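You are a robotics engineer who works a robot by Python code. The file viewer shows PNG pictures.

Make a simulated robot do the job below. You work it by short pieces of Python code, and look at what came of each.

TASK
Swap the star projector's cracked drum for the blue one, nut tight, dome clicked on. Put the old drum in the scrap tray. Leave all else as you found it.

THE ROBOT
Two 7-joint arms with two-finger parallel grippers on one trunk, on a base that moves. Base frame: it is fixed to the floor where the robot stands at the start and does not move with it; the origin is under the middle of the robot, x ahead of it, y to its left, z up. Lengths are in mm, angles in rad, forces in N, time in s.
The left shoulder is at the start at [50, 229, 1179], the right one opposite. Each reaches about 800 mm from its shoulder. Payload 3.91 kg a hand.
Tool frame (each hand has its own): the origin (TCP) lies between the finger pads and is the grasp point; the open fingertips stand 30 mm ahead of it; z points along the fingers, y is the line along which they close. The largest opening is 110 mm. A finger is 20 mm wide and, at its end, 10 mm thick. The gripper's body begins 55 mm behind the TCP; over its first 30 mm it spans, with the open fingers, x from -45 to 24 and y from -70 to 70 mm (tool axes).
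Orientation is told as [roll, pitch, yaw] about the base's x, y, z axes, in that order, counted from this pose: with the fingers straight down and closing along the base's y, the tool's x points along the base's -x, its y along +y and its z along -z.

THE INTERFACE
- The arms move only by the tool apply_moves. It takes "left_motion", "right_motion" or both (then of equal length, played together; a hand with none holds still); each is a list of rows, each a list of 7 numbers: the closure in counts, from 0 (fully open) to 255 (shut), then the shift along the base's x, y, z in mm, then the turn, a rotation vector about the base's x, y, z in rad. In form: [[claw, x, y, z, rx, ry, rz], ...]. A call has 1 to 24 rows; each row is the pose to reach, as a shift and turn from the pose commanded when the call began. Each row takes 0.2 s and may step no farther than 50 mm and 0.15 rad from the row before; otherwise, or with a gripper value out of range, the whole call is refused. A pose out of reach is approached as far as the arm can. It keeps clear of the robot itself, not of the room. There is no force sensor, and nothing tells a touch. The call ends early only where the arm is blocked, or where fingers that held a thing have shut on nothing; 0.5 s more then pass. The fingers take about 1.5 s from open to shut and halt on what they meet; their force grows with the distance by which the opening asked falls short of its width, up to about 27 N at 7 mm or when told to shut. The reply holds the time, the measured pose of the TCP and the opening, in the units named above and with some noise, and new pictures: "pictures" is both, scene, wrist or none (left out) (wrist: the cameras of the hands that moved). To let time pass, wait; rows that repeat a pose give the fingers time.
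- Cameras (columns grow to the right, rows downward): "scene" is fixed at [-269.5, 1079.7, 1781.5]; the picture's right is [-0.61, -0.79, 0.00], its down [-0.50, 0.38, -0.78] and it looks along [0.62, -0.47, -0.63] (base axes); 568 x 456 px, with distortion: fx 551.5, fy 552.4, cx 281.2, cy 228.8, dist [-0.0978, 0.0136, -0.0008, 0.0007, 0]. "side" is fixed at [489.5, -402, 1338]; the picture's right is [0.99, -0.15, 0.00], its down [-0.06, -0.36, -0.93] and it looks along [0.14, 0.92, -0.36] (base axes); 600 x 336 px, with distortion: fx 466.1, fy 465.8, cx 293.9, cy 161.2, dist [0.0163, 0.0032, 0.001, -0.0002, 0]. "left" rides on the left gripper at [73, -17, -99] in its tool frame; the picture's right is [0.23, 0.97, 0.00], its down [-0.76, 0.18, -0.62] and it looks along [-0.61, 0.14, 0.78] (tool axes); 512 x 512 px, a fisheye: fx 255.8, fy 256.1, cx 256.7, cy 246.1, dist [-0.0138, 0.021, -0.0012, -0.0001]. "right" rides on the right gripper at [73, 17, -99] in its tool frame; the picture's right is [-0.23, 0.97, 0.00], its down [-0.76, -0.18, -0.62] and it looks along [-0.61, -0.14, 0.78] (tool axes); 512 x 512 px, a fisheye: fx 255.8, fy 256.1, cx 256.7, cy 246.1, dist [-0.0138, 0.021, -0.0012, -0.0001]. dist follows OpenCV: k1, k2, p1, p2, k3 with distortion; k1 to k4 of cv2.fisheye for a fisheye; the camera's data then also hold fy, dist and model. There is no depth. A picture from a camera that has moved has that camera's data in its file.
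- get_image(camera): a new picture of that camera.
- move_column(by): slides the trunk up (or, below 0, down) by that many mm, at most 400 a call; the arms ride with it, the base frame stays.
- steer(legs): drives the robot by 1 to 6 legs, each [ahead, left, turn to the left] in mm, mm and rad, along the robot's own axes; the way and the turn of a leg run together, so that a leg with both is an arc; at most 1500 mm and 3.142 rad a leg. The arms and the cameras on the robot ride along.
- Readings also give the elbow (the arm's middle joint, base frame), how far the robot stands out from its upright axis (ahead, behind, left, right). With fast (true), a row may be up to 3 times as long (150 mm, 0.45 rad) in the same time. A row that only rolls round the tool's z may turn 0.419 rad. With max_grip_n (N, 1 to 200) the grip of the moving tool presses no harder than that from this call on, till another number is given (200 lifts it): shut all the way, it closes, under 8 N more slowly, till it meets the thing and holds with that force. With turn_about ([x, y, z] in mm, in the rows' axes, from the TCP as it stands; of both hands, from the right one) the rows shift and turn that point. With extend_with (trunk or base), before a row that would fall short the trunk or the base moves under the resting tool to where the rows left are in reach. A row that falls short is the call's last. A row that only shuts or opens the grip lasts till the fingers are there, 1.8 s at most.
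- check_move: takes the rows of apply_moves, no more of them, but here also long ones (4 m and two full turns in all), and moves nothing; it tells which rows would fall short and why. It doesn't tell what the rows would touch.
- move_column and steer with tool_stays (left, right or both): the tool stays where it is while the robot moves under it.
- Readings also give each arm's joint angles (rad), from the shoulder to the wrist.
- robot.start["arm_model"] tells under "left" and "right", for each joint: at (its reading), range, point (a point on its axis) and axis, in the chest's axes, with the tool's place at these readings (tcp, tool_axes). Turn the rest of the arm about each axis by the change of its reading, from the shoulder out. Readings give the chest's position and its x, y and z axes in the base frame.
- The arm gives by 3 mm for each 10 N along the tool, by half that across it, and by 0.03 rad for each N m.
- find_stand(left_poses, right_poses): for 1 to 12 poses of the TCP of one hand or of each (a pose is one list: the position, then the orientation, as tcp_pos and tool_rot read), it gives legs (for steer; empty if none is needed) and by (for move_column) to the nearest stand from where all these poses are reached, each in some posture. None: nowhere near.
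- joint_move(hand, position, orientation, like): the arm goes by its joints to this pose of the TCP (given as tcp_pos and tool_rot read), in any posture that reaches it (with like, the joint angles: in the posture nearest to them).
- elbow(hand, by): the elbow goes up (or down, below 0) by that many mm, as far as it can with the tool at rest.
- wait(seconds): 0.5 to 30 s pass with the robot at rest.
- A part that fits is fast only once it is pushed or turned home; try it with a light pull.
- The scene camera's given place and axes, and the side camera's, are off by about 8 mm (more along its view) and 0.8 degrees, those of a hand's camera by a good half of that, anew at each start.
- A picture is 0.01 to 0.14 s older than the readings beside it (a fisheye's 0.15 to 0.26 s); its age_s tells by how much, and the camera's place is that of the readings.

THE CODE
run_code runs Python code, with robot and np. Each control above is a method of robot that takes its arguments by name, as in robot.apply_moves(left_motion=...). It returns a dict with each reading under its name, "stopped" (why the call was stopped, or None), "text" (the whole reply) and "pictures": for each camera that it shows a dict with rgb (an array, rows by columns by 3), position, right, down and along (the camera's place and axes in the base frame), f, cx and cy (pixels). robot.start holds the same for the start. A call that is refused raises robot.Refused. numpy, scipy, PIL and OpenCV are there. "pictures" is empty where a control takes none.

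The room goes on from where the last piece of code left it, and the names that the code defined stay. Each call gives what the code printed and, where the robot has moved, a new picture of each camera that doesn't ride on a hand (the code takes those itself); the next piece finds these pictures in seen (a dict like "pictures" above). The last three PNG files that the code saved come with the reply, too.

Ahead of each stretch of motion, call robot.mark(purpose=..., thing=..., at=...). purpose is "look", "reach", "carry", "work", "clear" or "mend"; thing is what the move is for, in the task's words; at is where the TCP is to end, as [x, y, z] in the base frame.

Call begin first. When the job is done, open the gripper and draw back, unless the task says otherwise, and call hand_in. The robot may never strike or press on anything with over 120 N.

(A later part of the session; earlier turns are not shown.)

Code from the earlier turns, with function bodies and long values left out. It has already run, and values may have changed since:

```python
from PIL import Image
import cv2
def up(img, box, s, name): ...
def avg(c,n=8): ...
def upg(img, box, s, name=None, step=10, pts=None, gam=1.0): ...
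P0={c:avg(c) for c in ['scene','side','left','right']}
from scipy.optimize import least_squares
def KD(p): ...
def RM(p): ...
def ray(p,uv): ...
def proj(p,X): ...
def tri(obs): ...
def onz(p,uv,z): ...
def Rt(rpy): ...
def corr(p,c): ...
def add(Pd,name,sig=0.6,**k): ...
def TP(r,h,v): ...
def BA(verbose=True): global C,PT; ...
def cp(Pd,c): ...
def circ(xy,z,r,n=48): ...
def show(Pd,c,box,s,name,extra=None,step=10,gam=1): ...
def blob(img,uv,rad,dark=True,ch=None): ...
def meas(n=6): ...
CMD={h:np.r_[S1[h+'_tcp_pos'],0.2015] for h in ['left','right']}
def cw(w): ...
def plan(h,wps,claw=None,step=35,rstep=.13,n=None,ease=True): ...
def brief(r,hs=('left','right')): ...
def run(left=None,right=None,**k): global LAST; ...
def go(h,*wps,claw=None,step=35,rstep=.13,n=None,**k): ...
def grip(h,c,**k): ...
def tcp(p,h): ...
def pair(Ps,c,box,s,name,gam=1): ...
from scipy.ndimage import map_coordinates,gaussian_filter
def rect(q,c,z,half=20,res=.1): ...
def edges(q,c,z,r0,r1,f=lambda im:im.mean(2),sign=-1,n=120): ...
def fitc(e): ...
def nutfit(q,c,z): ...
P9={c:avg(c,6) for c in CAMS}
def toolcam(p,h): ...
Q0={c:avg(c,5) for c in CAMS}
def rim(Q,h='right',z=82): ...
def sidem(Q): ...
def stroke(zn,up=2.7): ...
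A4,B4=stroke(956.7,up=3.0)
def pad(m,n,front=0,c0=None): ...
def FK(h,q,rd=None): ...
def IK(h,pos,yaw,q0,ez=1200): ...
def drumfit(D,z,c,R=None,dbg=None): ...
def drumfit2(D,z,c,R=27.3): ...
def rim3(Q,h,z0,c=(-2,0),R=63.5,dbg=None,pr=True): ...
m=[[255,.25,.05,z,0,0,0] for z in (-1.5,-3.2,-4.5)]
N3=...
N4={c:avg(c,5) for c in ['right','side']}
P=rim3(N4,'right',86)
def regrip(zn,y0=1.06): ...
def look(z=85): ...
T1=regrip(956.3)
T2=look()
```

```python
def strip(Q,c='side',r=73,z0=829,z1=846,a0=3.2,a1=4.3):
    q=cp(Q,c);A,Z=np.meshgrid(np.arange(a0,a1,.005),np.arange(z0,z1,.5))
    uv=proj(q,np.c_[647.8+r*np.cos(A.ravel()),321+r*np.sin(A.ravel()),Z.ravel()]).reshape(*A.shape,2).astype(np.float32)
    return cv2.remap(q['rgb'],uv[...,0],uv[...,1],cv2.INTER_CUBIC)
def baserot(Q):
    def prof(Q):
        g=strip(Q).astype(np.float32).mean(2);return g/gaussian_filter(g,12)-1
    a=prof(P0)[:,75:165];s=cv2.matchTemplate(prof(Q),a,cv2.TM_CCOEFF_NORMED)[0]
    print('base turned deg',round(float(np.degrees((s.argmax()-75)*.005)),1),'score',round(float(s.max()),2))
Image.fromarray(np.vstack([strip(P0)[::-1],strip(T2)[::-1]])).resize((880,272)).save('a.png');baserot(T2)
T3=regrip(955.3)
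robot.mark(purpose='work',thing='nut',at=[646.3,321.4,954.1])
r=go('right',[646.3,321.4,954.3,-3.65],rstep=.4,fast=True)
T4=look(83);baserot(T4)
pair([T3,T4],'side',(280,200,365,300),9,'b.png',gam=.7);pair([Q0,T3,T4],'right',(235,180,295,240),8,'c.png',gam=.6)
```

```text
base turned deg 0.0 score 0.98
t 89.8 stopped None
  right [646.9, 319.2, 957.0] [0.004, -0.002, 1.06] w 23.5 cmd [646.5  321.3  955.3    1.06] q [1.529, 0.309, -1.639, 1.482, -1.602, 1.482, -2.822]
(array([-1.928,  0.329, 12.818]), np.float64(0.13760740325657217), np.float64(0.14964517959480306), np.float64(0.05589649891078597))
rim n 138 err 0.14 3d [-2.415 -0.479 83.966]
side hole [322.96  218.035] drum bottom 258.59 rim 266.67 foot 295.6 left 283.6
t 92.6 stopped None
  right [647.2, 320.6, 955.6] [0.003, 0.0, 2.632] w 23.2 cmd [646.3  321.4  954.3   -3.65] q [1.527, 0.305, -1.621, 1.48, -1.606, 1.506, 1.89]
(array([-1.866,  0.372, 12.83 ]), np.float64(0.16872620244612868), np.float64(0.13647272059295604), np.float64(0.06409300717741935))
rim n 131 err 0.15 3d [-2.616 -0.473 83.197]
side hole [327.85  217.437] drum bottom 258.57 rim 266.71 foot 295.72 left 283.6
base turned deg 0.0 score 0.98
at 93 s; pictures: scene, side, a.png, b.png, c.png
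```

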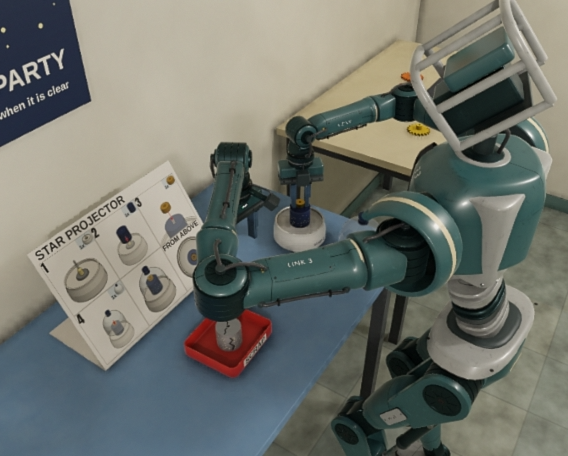

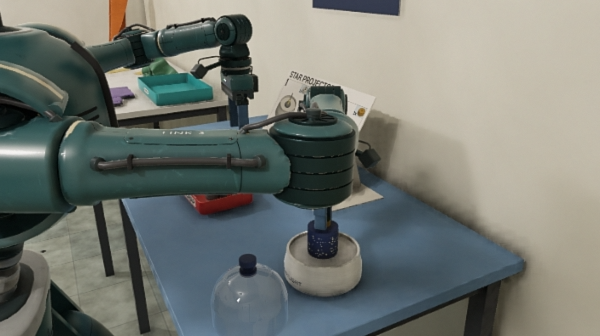

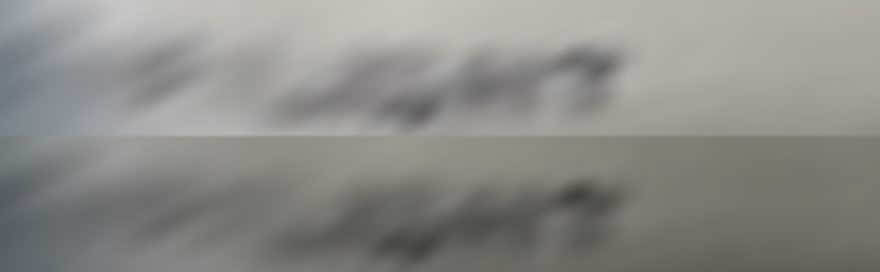

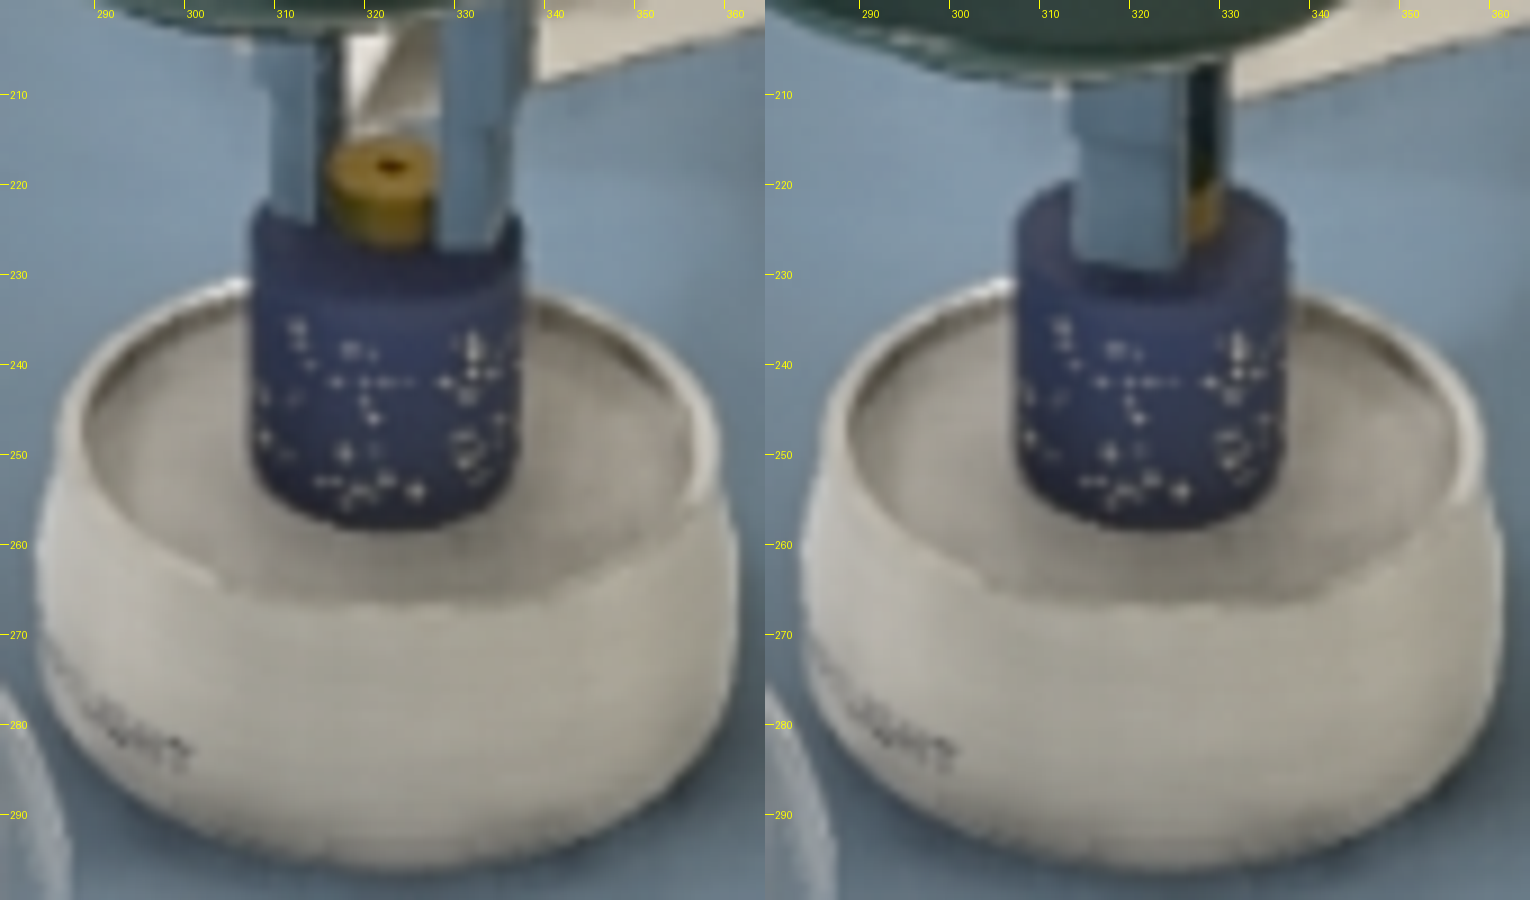

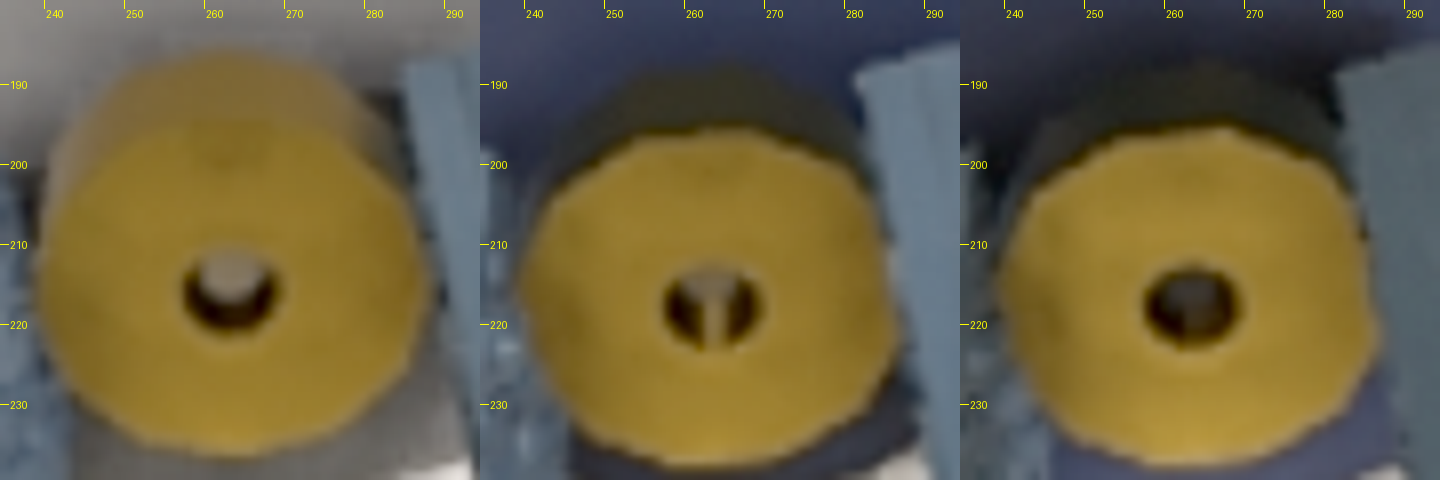

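```python
r=go('right',[646.3,321.4,954.3,-4.70],rstep=.36)
T5=look(83);baserot(T5)
pair([Q0,T5],'side',(280,200,365,300),9,'b.png',gam=.7);pair([Q0,T4,T5],'right',(235,180,295,240),8,'c.png',gam=.6)
```

```text
t 93.7 stopped None
  right [647.3, 320.6, 955.4] [0.001, -0.001, 1.576] w 23.2 cmd [646.3 321.4 954.3  -4.7] q [1.522, 0.305, -1.621, 1.478, -1.609, 1.503, 2.943]
(array([-1.897,  0.345, 12.838]), np.float64(0.14377421547817004), np.float64(0.14617641337854498), np.float64(0.055005357911950624))
rim n 133 err 0.14 3d [-2.662 -0.488 83.048]
side hole [322.951 218.473] drum bottom 258.54 rim 266.68 foot 295.69 left 283.61
base turned deg 0.0 score 0.98
at 94 s; pictures: scene, side, b.png, c.png
```

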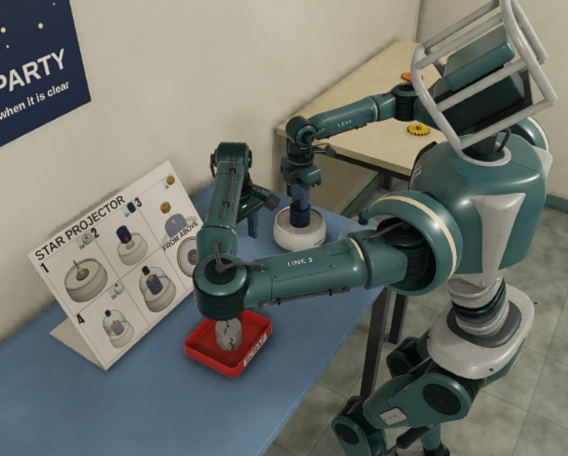

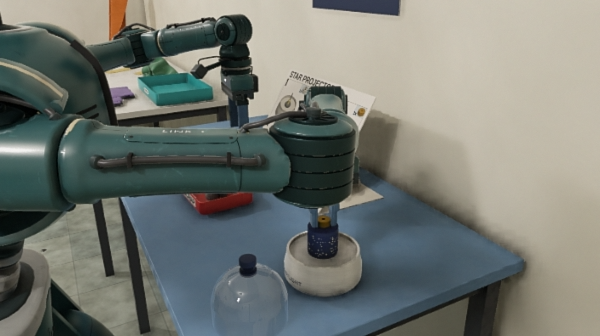

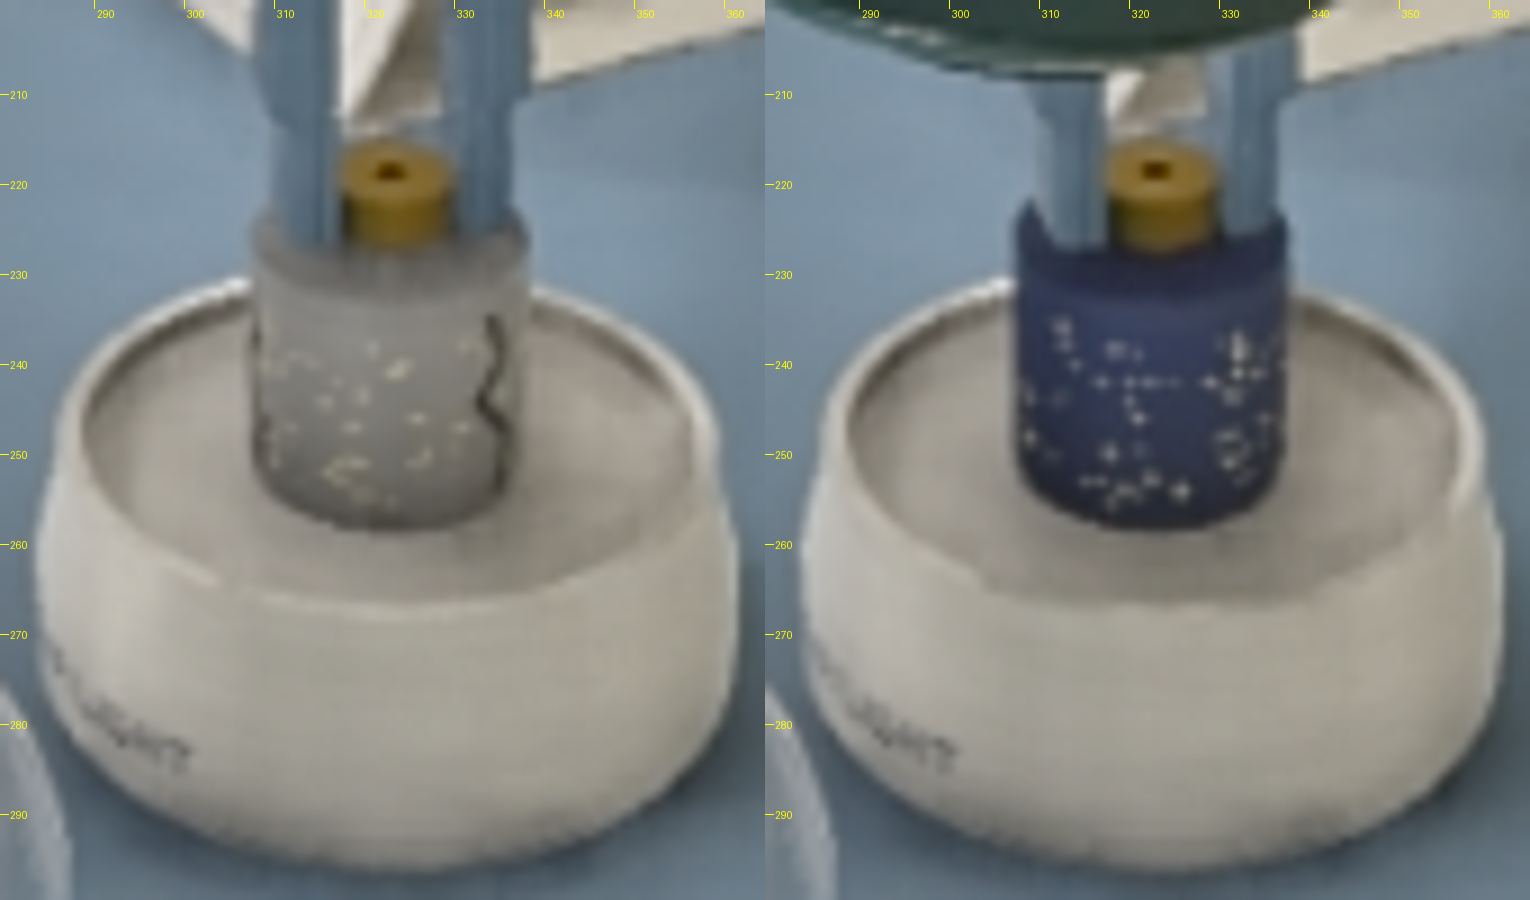

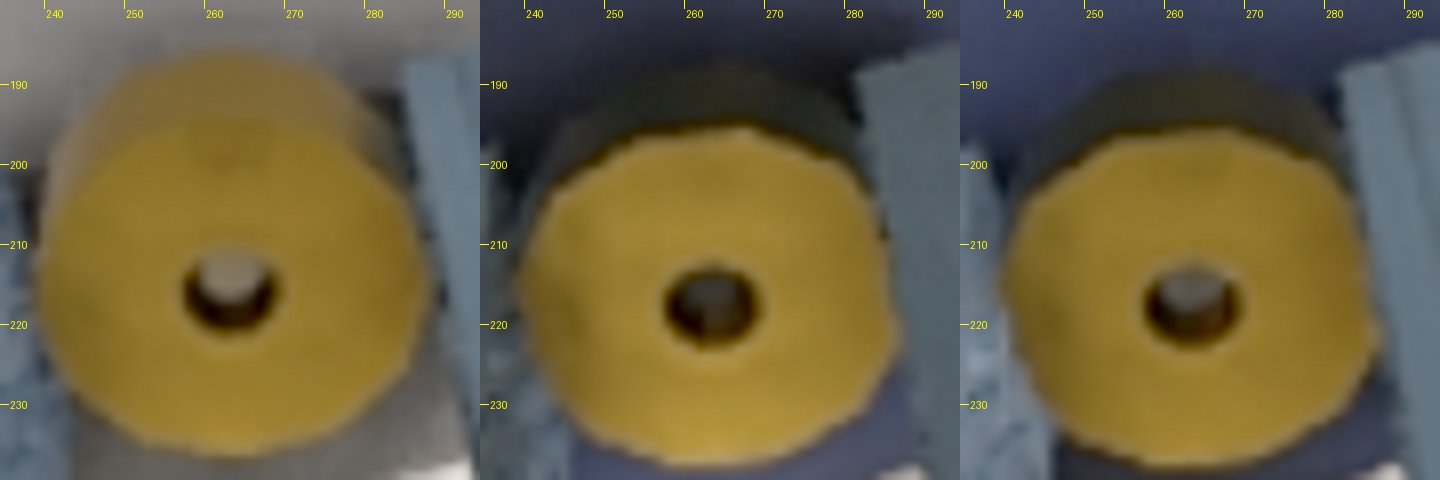

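```python
def baserot(Q):
    def prof(Q):
        g=strip(Q).astype(np.float32).mean(2);return g/gaussian_filter(g,12)-1
    a=prof(P0)[:,75:165];s=cv2.matchTemplate(prof(Q),a,cv2.TM_CCOEFF_NORMED)[0]
    d=round(float(np.degrees((s.argmax()-75)*.005)),1);print('base turned deg',d,'score',round(float(s.max()),2));return d,s.max()
def phase(Q): return nutfit(toolcam(Q['right'],'right'),(-.7,.3),22)[2]
T6=regrip(954.5,.92);TT=[T6]
robot.mark(purpose='work',thing='nut',at=[646.5,321.3,954.3])
def tighten(steps):
    for a in steps:
        c=CMD['right'].copy();c[3]-=a
        go('right',c,rstep=.3);T=look(83);d,s=baserot(T)
        dp=(phase(T)-phase(TT[-1])+np.pi/12)%(np.pi/6)-np.pi/12;TT.append(T);print('slip',round(dp,3))
        if abs(d)>.8 or s<.85 or abs(dp)>.05: break
tighten([1.4,.35,.35,.35,.35,.35,.35,.35])
pair([TT[-2],TT[-1]],'side',(280,200,365,300),9,'b.png',gam=.7);pair([Q0,TT[-2],TT[-1]],'right',(210,130,320,245),5,'c.png',gam=.6)
```

```text
t 97.4 stopped None
  right [648.4, 320.0, 956.0] [0.0, 0.001, 0.922] w 23.5 cmd [646.5  321.3  954.5    0.92] q [1.536, 0.302, -1.648, 1.477, -1.597, 1.482, -2.684]
(array([-1.705,  0.231, 12.932]), np.float64(0.11363489250243486), np.float64(0.4760106006620791), np.float64(0.05333702655497821))
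rim n 130 err 0.1 3d [-2.261 -0.21  82.487]
side hole [322.973 218.459] drum bottom 258.56 rim 266.61 foot 295.63 left 283.62
t 98.8 stopped None
  right [646.7, 319.7, 954.1] [0.0, -0.001, -0.478] w 23.1 cmd [646.5  321.3  954.5   -0.48] q [1.529, 0.305, -1.642, 1.478, -1.602, 1.485, -1.286]
(array([-1.741,  0.304, 12.908]), np.float64(0.13543892967220827), np.float64(0.3660137664148289), np.float64(0.049858957584190344))
rim n 133 err 0.1 3d [-2.2   -0.312 82.211]
side hole [327.997 217.407] drum bottom 258.56 rim 266.71 foot 295.6 left 283.6
base turned deg 0.0 score 0.98
slip -0.109
at 99 s; pictures: scene, side, b.png, c.png
```

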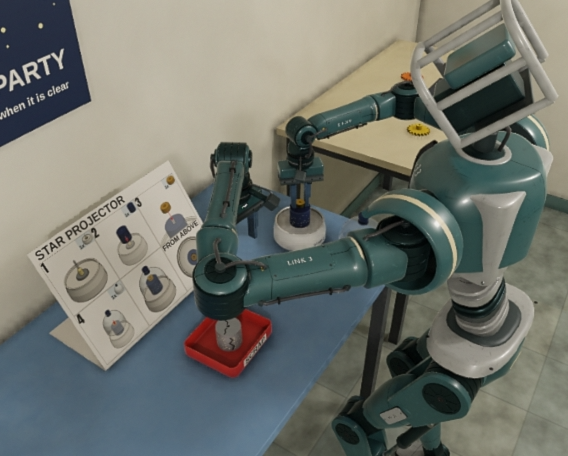

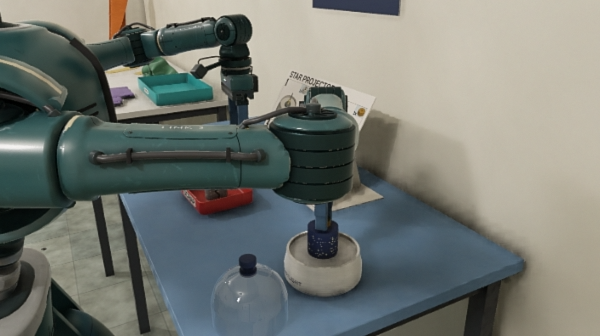

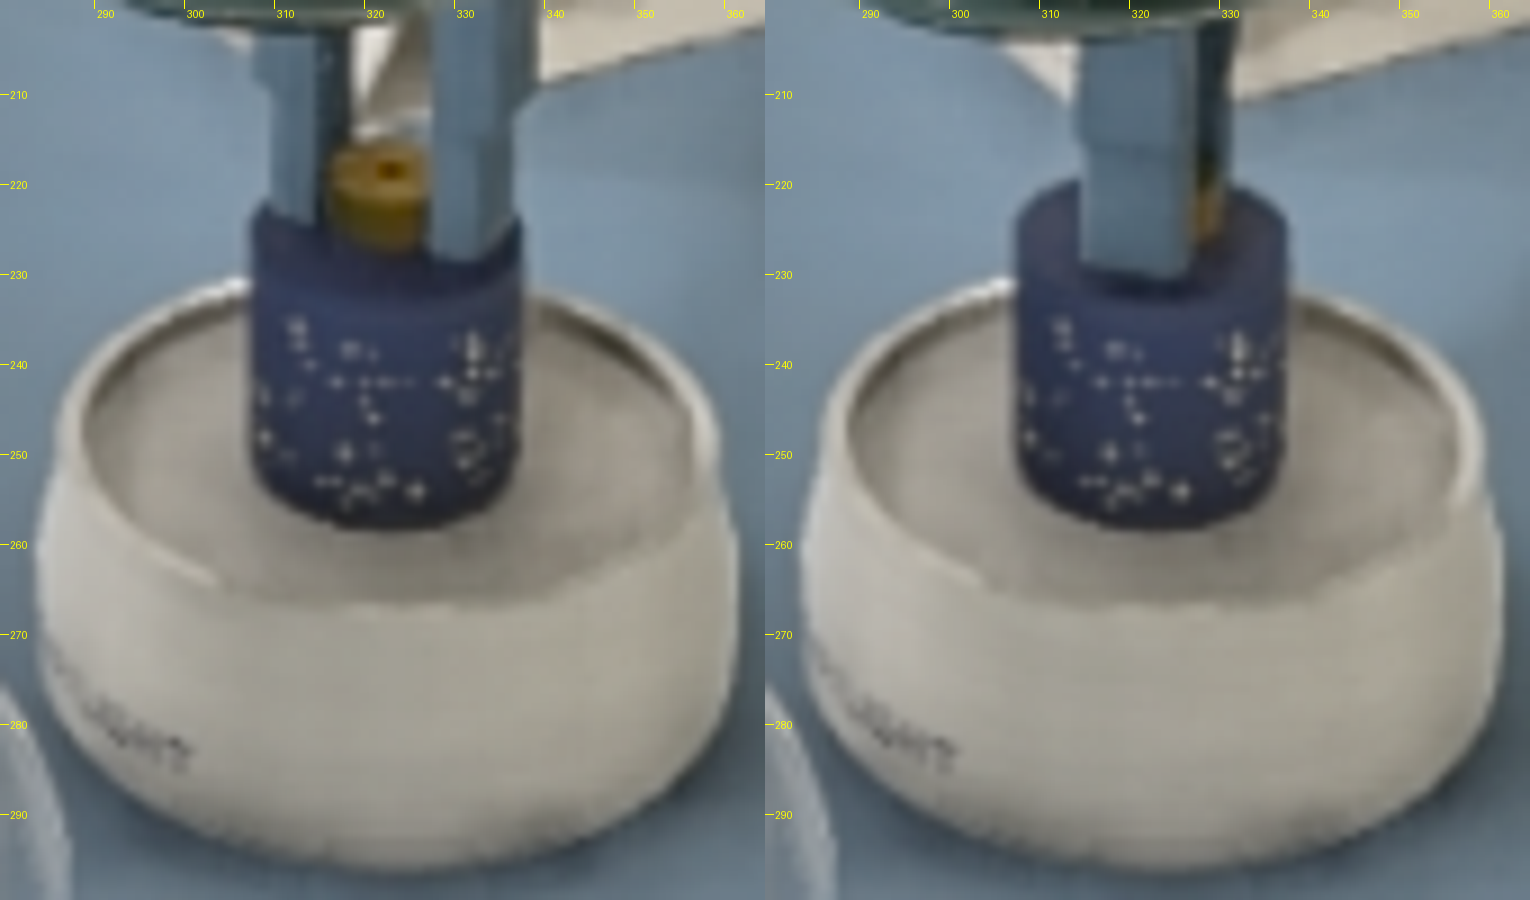

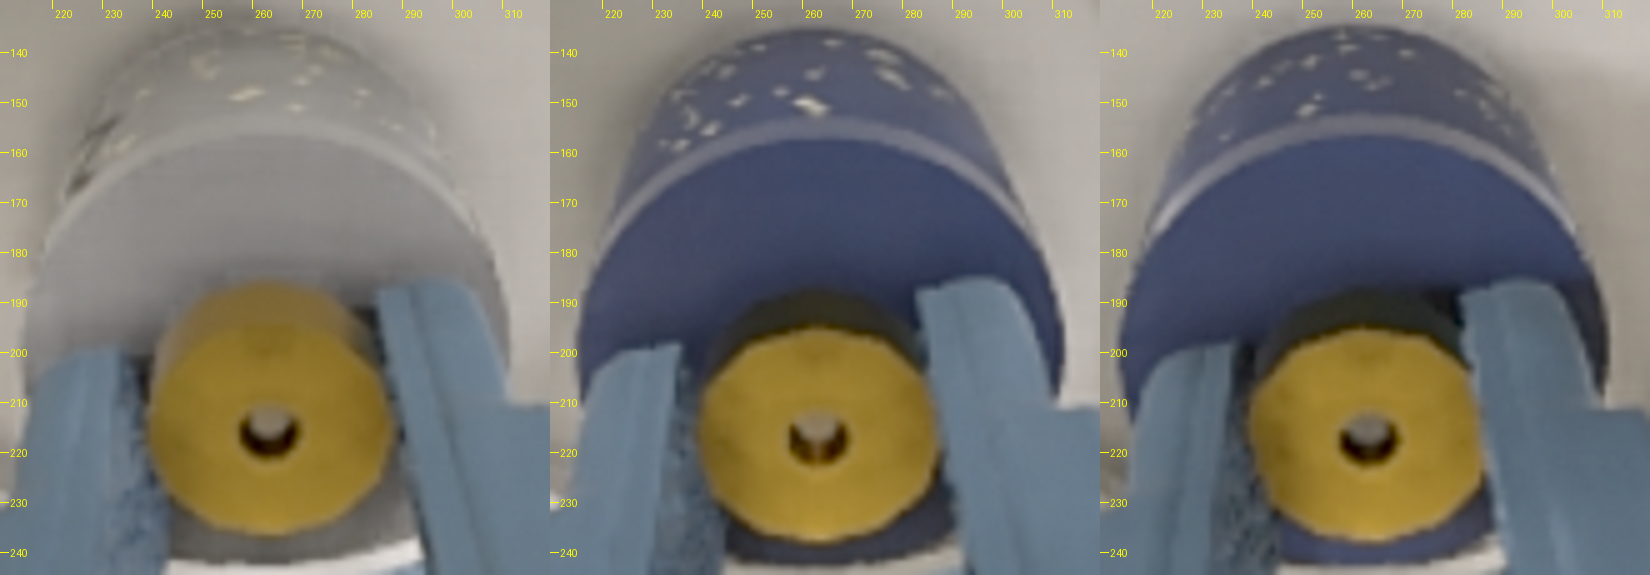

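```python
tighten([.3]*7)
pair([TT[-2],TT[-1]],'side',(280,200,365,300),9,'b.png',gam=.7);pair([Q0,TT[-2],TT[-1]],'right',(210,130,320,245),5,'c.png',gam=.6)
```

```text
t 99.5 stopped None
  right [646.6, 319.5, 954.0] [0.0, 0.0, -0.781] w 23.1 cmd [646.5  321.3  954.5   -0.78] q [1.525, 0.304, -1.637, 1.477, -1.606, 1.489, -0.984]
(array([-1.726,  0.279, 12.891]), np.float64(0.13946955027686592), np.float64(0.37474731934939576), np.float64(0.05169769600812175))
rim n 135 err 0.1 3d [-2.15  -0.308 82.117]
side hole [326.592 216.318] drum bottom 258.57 rim 266.65 foot 295.62 left 283.6
base turned deg 0.0 score 0.98
slip 0.009
t 100.1 stopped None
  right [646.5, 319.5, 954.0] [-0.002, -0.001, -1.076] w 23.1 cmd [646.5  321.3  954.5   -1.08] q [1.522, 0.305, -1.634, 1.478, -1.609, 1.492, -0.688]
(array([-1.729,  0.291, 12.868]), np.float64(0.14373773994065164), np.float64(0.36178603586246394), np.float64(0.05297581690040124))
rim n 132 err 0.15 3d [-2.184 -0.311 82.176]
side hole [322.925 218.613] drum bottom 258.57 rim 266.58 foot 295.61 left 283.59
base turned deg 0.0 score 0.98
slip -0.011
t 100.6 stopped None
  right [646.2, 319.9, 954.0] [-0.002, -0.003, -1.361] w 23.4 cmd [646.5  321.3  954.5   -1.38] q [1.52, 0.302, -1.63, 1.477, -1.613, 1.497, -0.401]
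(array([-1.853,  0.301, 12.865]), np.float64(0.1293305782103964), np.float64(0.3648285931050765), np.float64(0.05559391050888586))
rim n 136 err 0.1 3d [-2.143 -0.236 82.316]
side hole [322.927 218.622] drum bottom 258.57 rim 266.56 foot 295.6 left 283.56
base turned deg 0.0 score 0.98
slip -0.001
t 101.3 stopped None
  right [645.5, 320.1, 953.8] [0.002, 0.006, -1.672] w 24.7 cmd [646.5  321.3  954.5   -1.68] q [1.527, 0.305, -1.637, 1.482, -1.607, 1.484, -0.087]
(array([-2.705,  0.292, 12.742]), np.float64(0.20203068815552694), np.float64(0.15724942075672815), np.float64(0.021241852704121128))
rim n 138 err 0.1 3d [-3.761  0.005 82.153]
side hole [322.751 218.609] drum bottom 258.59 rim 266.52 foot 295.6 left 283.53
base turned deg 0.0 score 0.98
slip -0.204
at 101 s; pictures: scene, side, b.png, c.png
```

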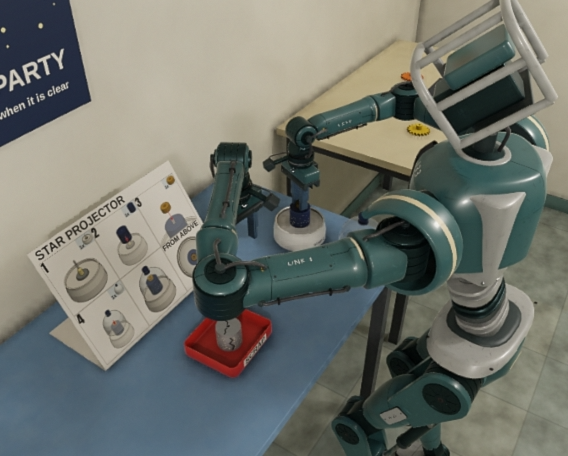

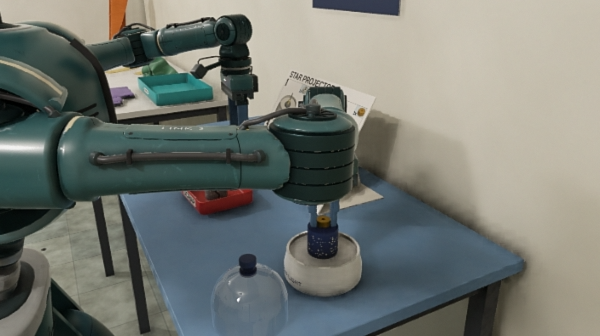

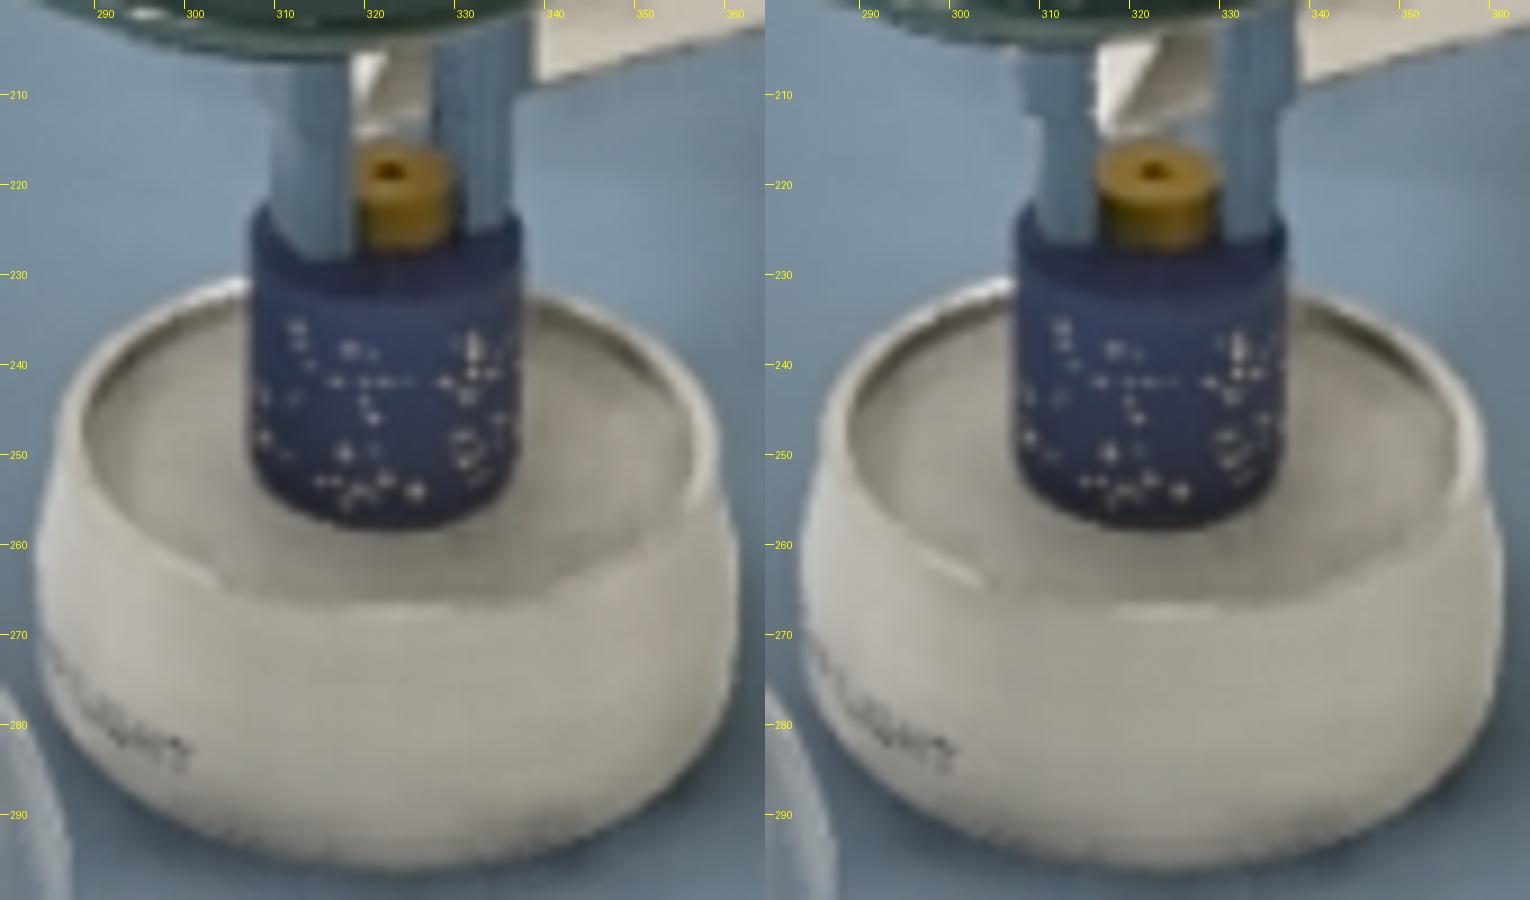

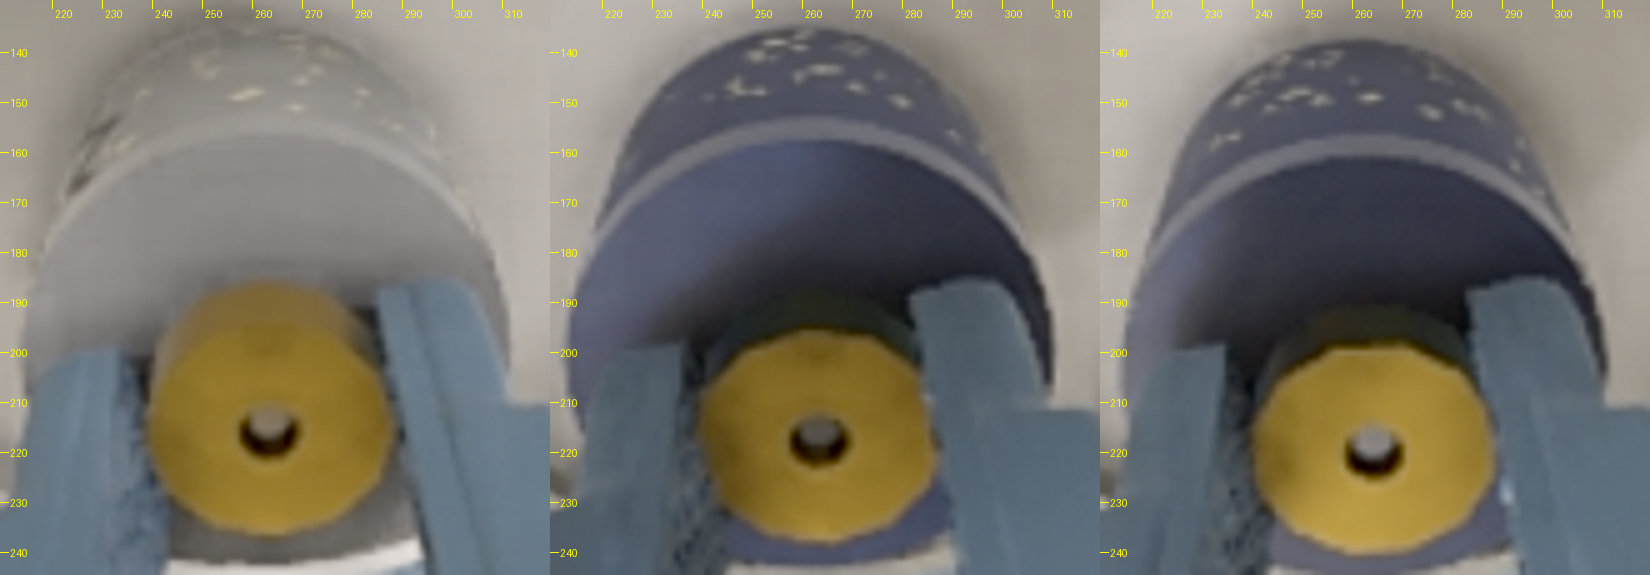

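```python
def poly(Q):
    q=toolcam(Q['right'],'right');h,_=fitc(edges(q,nutfit(q,(-2,.3),22)[0][:2],22,11.5,14.2,f=lambda im:im[...,0]-im[...,2]))
    e=edges(q,h[:2],22,11.8,14,f=lambda im:im[...,0],n=360)
    e=e[(abs(e[:,2]-np.pi)<1.0)|(e[:,2]<1.0)|(e[:,2]>5.28)]
    best=None
    for p0 in np.arange(0,.52,.09):
        def f(x):
            a=np.arctan2(e[:,1]-x[1],e[:,0]-x[0]);d=(a-x[3]+np.pi/12)%(np.pi/6)-np.pi/12
            return np.hypot(e[:,0]-x[0],e[:,1]-x[1])*np.cos(d)-x[2]
        s=least_squares(f,[*h,p0],loss='cauchy',f_scale=.1)
        if best is None or s.cost<best.cost: best=s
    return best.x[3]%(np.pi/6),best.x[:2]
def dstrip(Q,c):
    q=toolcam(Q['right'],'right');A,Z=np.meshgrid(np.arange(-1.2,.8,.005),np.arange(45,84,.5))
    uv=proj(q,np.c_[c[0]+27.3*np.cos(A.ravel()),c[1]+27.3*np.sin(A.ravel()),Z.ravel()]).reshape(*A.shape,2).astype(np.float32)
    g=cv2.remap(q['rgb'],uv[...,0],uv[...,1],cv2.INTER_CUBIC)[...,0].astype(np.float32);return g-gaussian_filter(g,15)
pp=[poly(T) for T in TT]
for i in range(2,len(TT)):
    a=dstrip(TT[i-1],pp[i-1][1]-[.3,.3]);b=dstrip(TT[i],pp[i][1]-[.3,.3]);s=cv2.matchTemplate(b,a[4:-4,130:340],cv2.TM_CCOEFF_NORMED)
    print('drum turned in hand frame',round((np.unravel_index(s.argmax(),s.shape)[1]-130)*.005,3),round(float(s.max()),2),'nut phase',round(pp[i-1][0],3),round(pp[i][0],3))
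```

```text
drum turned in hand frame 0.235 0.46 nut phase 0.395 0.395
drum turned in hand frame -0.335 0.63 nut phase 0.395 0.396
drum turned in hand frame -0.25 0.82 nut phase 0.396 0.394
drum turned in hand frame -0.405 0.63 nut phase 0.394 0.178
at 101 s; pictures: none, as the robot has not moved
```

```python
robot.mark(purpose='clear',thing='nut',at=[646.5,321.3,990])
r=grip('right',cw(46))
T7=look(83);print(poly(T7),'phase if it has not turned since the wrist lagged:',round((r['right_tool_rot'][2]+1.755)%(np.pi/6),3))
pair([P9,T7],'side',(280,200,365,300),9,'b.png',gam=.7);pair([Q0,T7],'right',(235,180,295,245),10,'c.png',gam=.6)
```

```text
t 101.8 stopped None
  right [645.5, 320.1, 953.7] [-0.002, -0.003, -1.681] w 46.6 cmd [646.5  321.3  954.5   -1.68] q [1.527, 0.3, -1.637, 1.471, -1.602, 1.491, -0.082]
(array([-2.73 ,  0.343, 12.799]), np.float64(0.17374064204787754), np.float64(0.12979904077221108), np.float64(0.03331215799702962))
rim n 138 err 0.1 3d [-3.828 -0.018 82.206]
side hole [322.933 218.603] drum bottom 258.59 rim 266.53 foot 295.58 left 283.53
(np.float64(0.13177098215907282), array([-3.596,  0.353])) phase if it has not turned since the wrist lagged: 0.074
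at 102 s; pictures: scene, side, b.png, c.png
```

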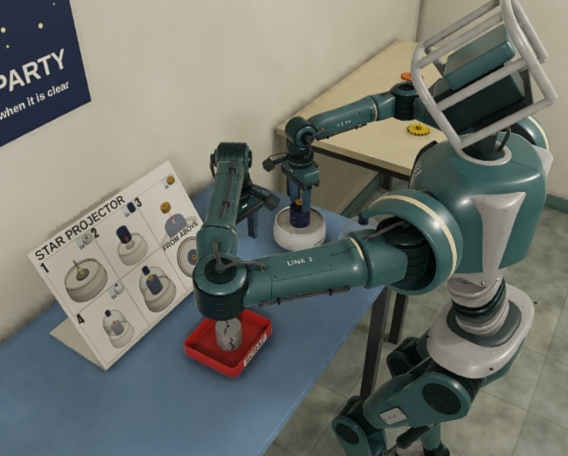

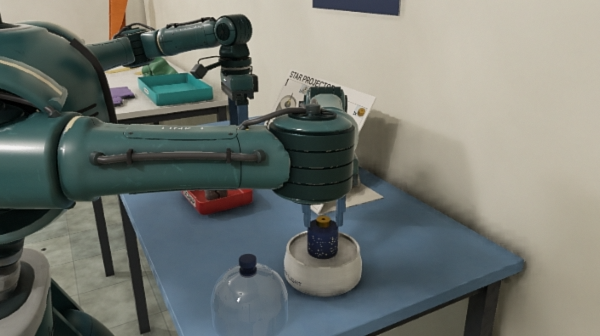

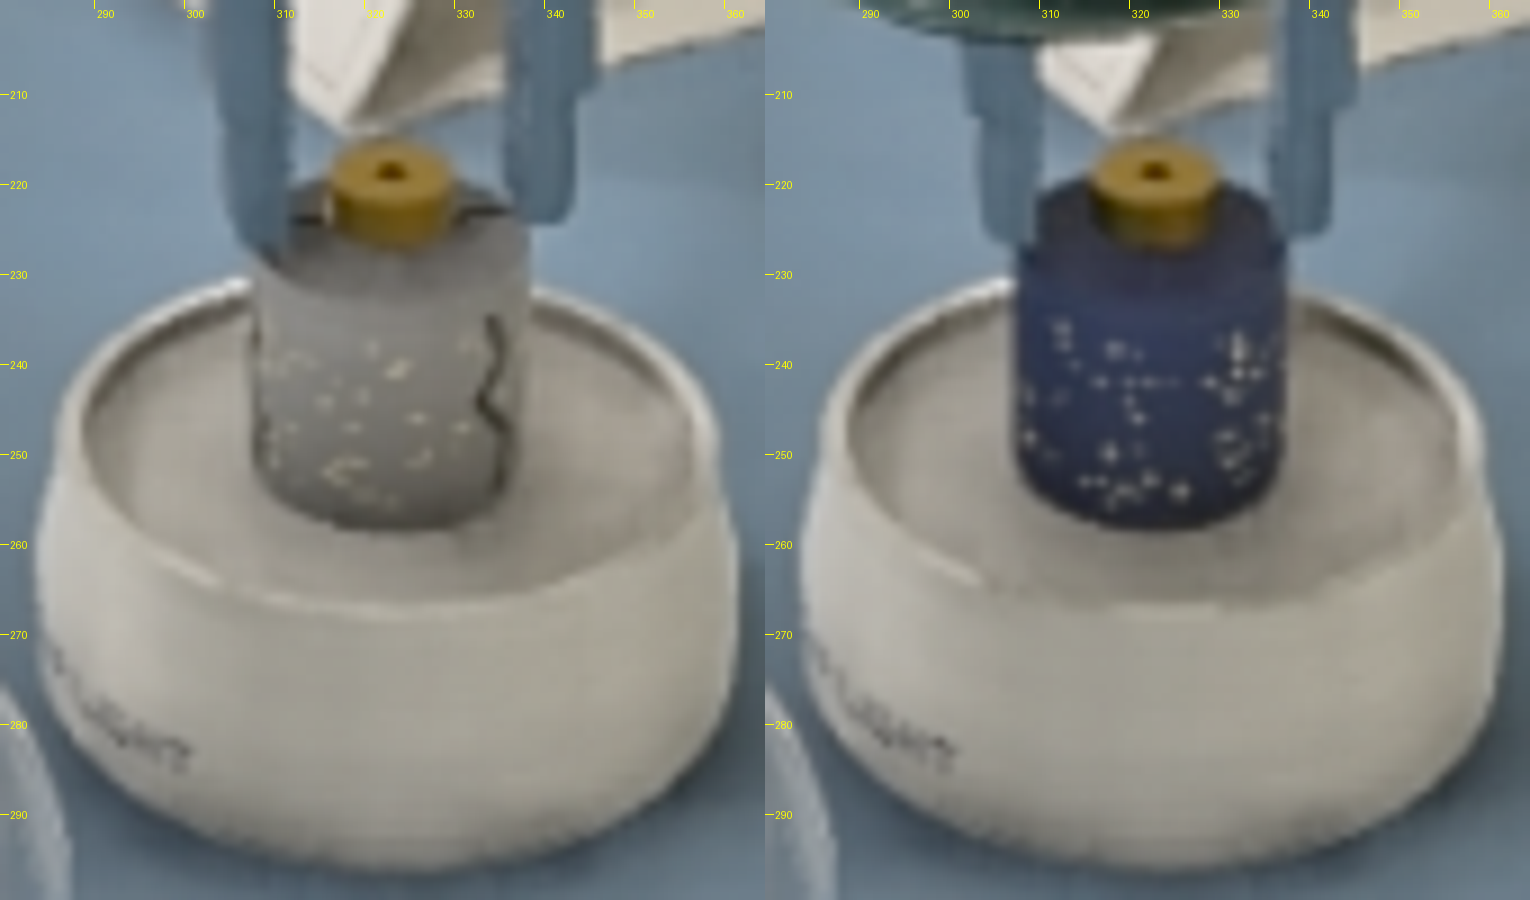

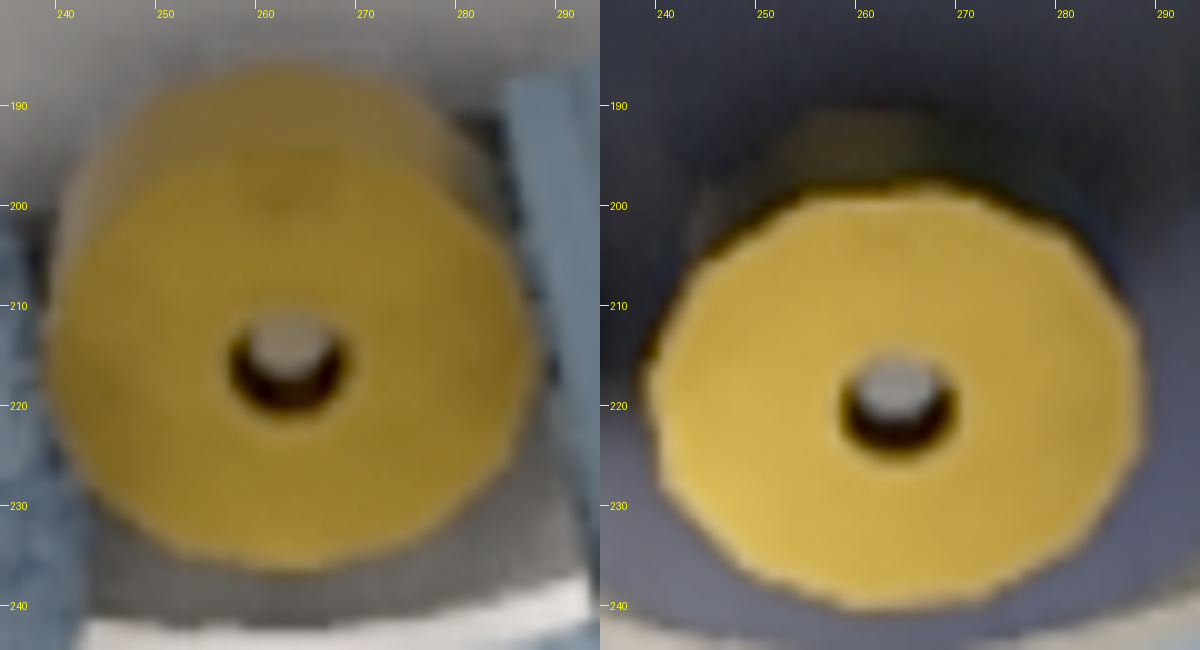

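```python
w0=(-1.68-poly(T7)[0])%(np.pi/6)
robot.mark(purpose='work',thing='nut',at=[646.5,320,954.5])
run(right=[[cw(33),0,-1.3,0,0,0,0],[255,0,-1.3,0,0,0,0],[255,0,-1.3,0,0,0,-.13],[255,0,-1.3,0,0,0,-.26],[255,0,-1.3,0,0,0,-.39]])
T8=look(83);baserot(T8)
robot.mark(purpose='clear',thing='nut',at=[646.5,320,990])
r=grip('right',cw(46))
T9=look(83);baserot(T9);print('world phase before/after',w0,(CMD['right'][3]-poly(T9)[0])%(np.pi/6))
pair([T7,T9],'side',(280,200,365,300),9,'b.png',gam=.7);pair([T7,T8,T9],'right',(235,180,295,245),9,'c.png',gam=.6)
```

```text
t 104.0 stopped None
  right [647.1, 321.0, 954.2] [-0.002, 0.001, -2.074] w 24.1 cmd [646.5  320.   954.5   -2.07] q [1.524, 0.307, -1.63, 1.48, -1.609, 1.491, 0.311]
(array([-2.356,  0.298, 12.889]), np.float64(0.13200158843782628), np.float64(0.2622964270534702), np.float64(0.03610788107302013))
rim n 136 err 0.11 3d [-3.281 -0.231 82.289]
side hole [322.683 218.618] drum bottom 258.58 rim 266.5 foot 295.59 left 283.56
base turned deg 0.0 score 0.98
t 105.2 stopped None
  right [647.6, 321.4, 956.5] [-0.002, 0.001, -2.074] w 46.0 cmd [646.5  320.   954.5   -2.07] q [1.524, 0.307, -1.628, 1.48, -1.607, 1.492, 0.309]
(array([-1.928,  0.263, 12.928]), np.float64(0.09569461772271293), np.float64(0.2731499706117768), np.float64(0.077910051498262))
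rim n 132 err 0.12 3d [-3.31  -0.255 83.347]
side hole [322.798 218.615] drum bottom 258.6 rim 266.54 foot 295.61 left 283.57
base turned deg 0.0 score 0.98
world phase before/after 0.2826241202341224 0.2832606513926611
at 105 s; pictures: scene, side, b.png, c.png
```

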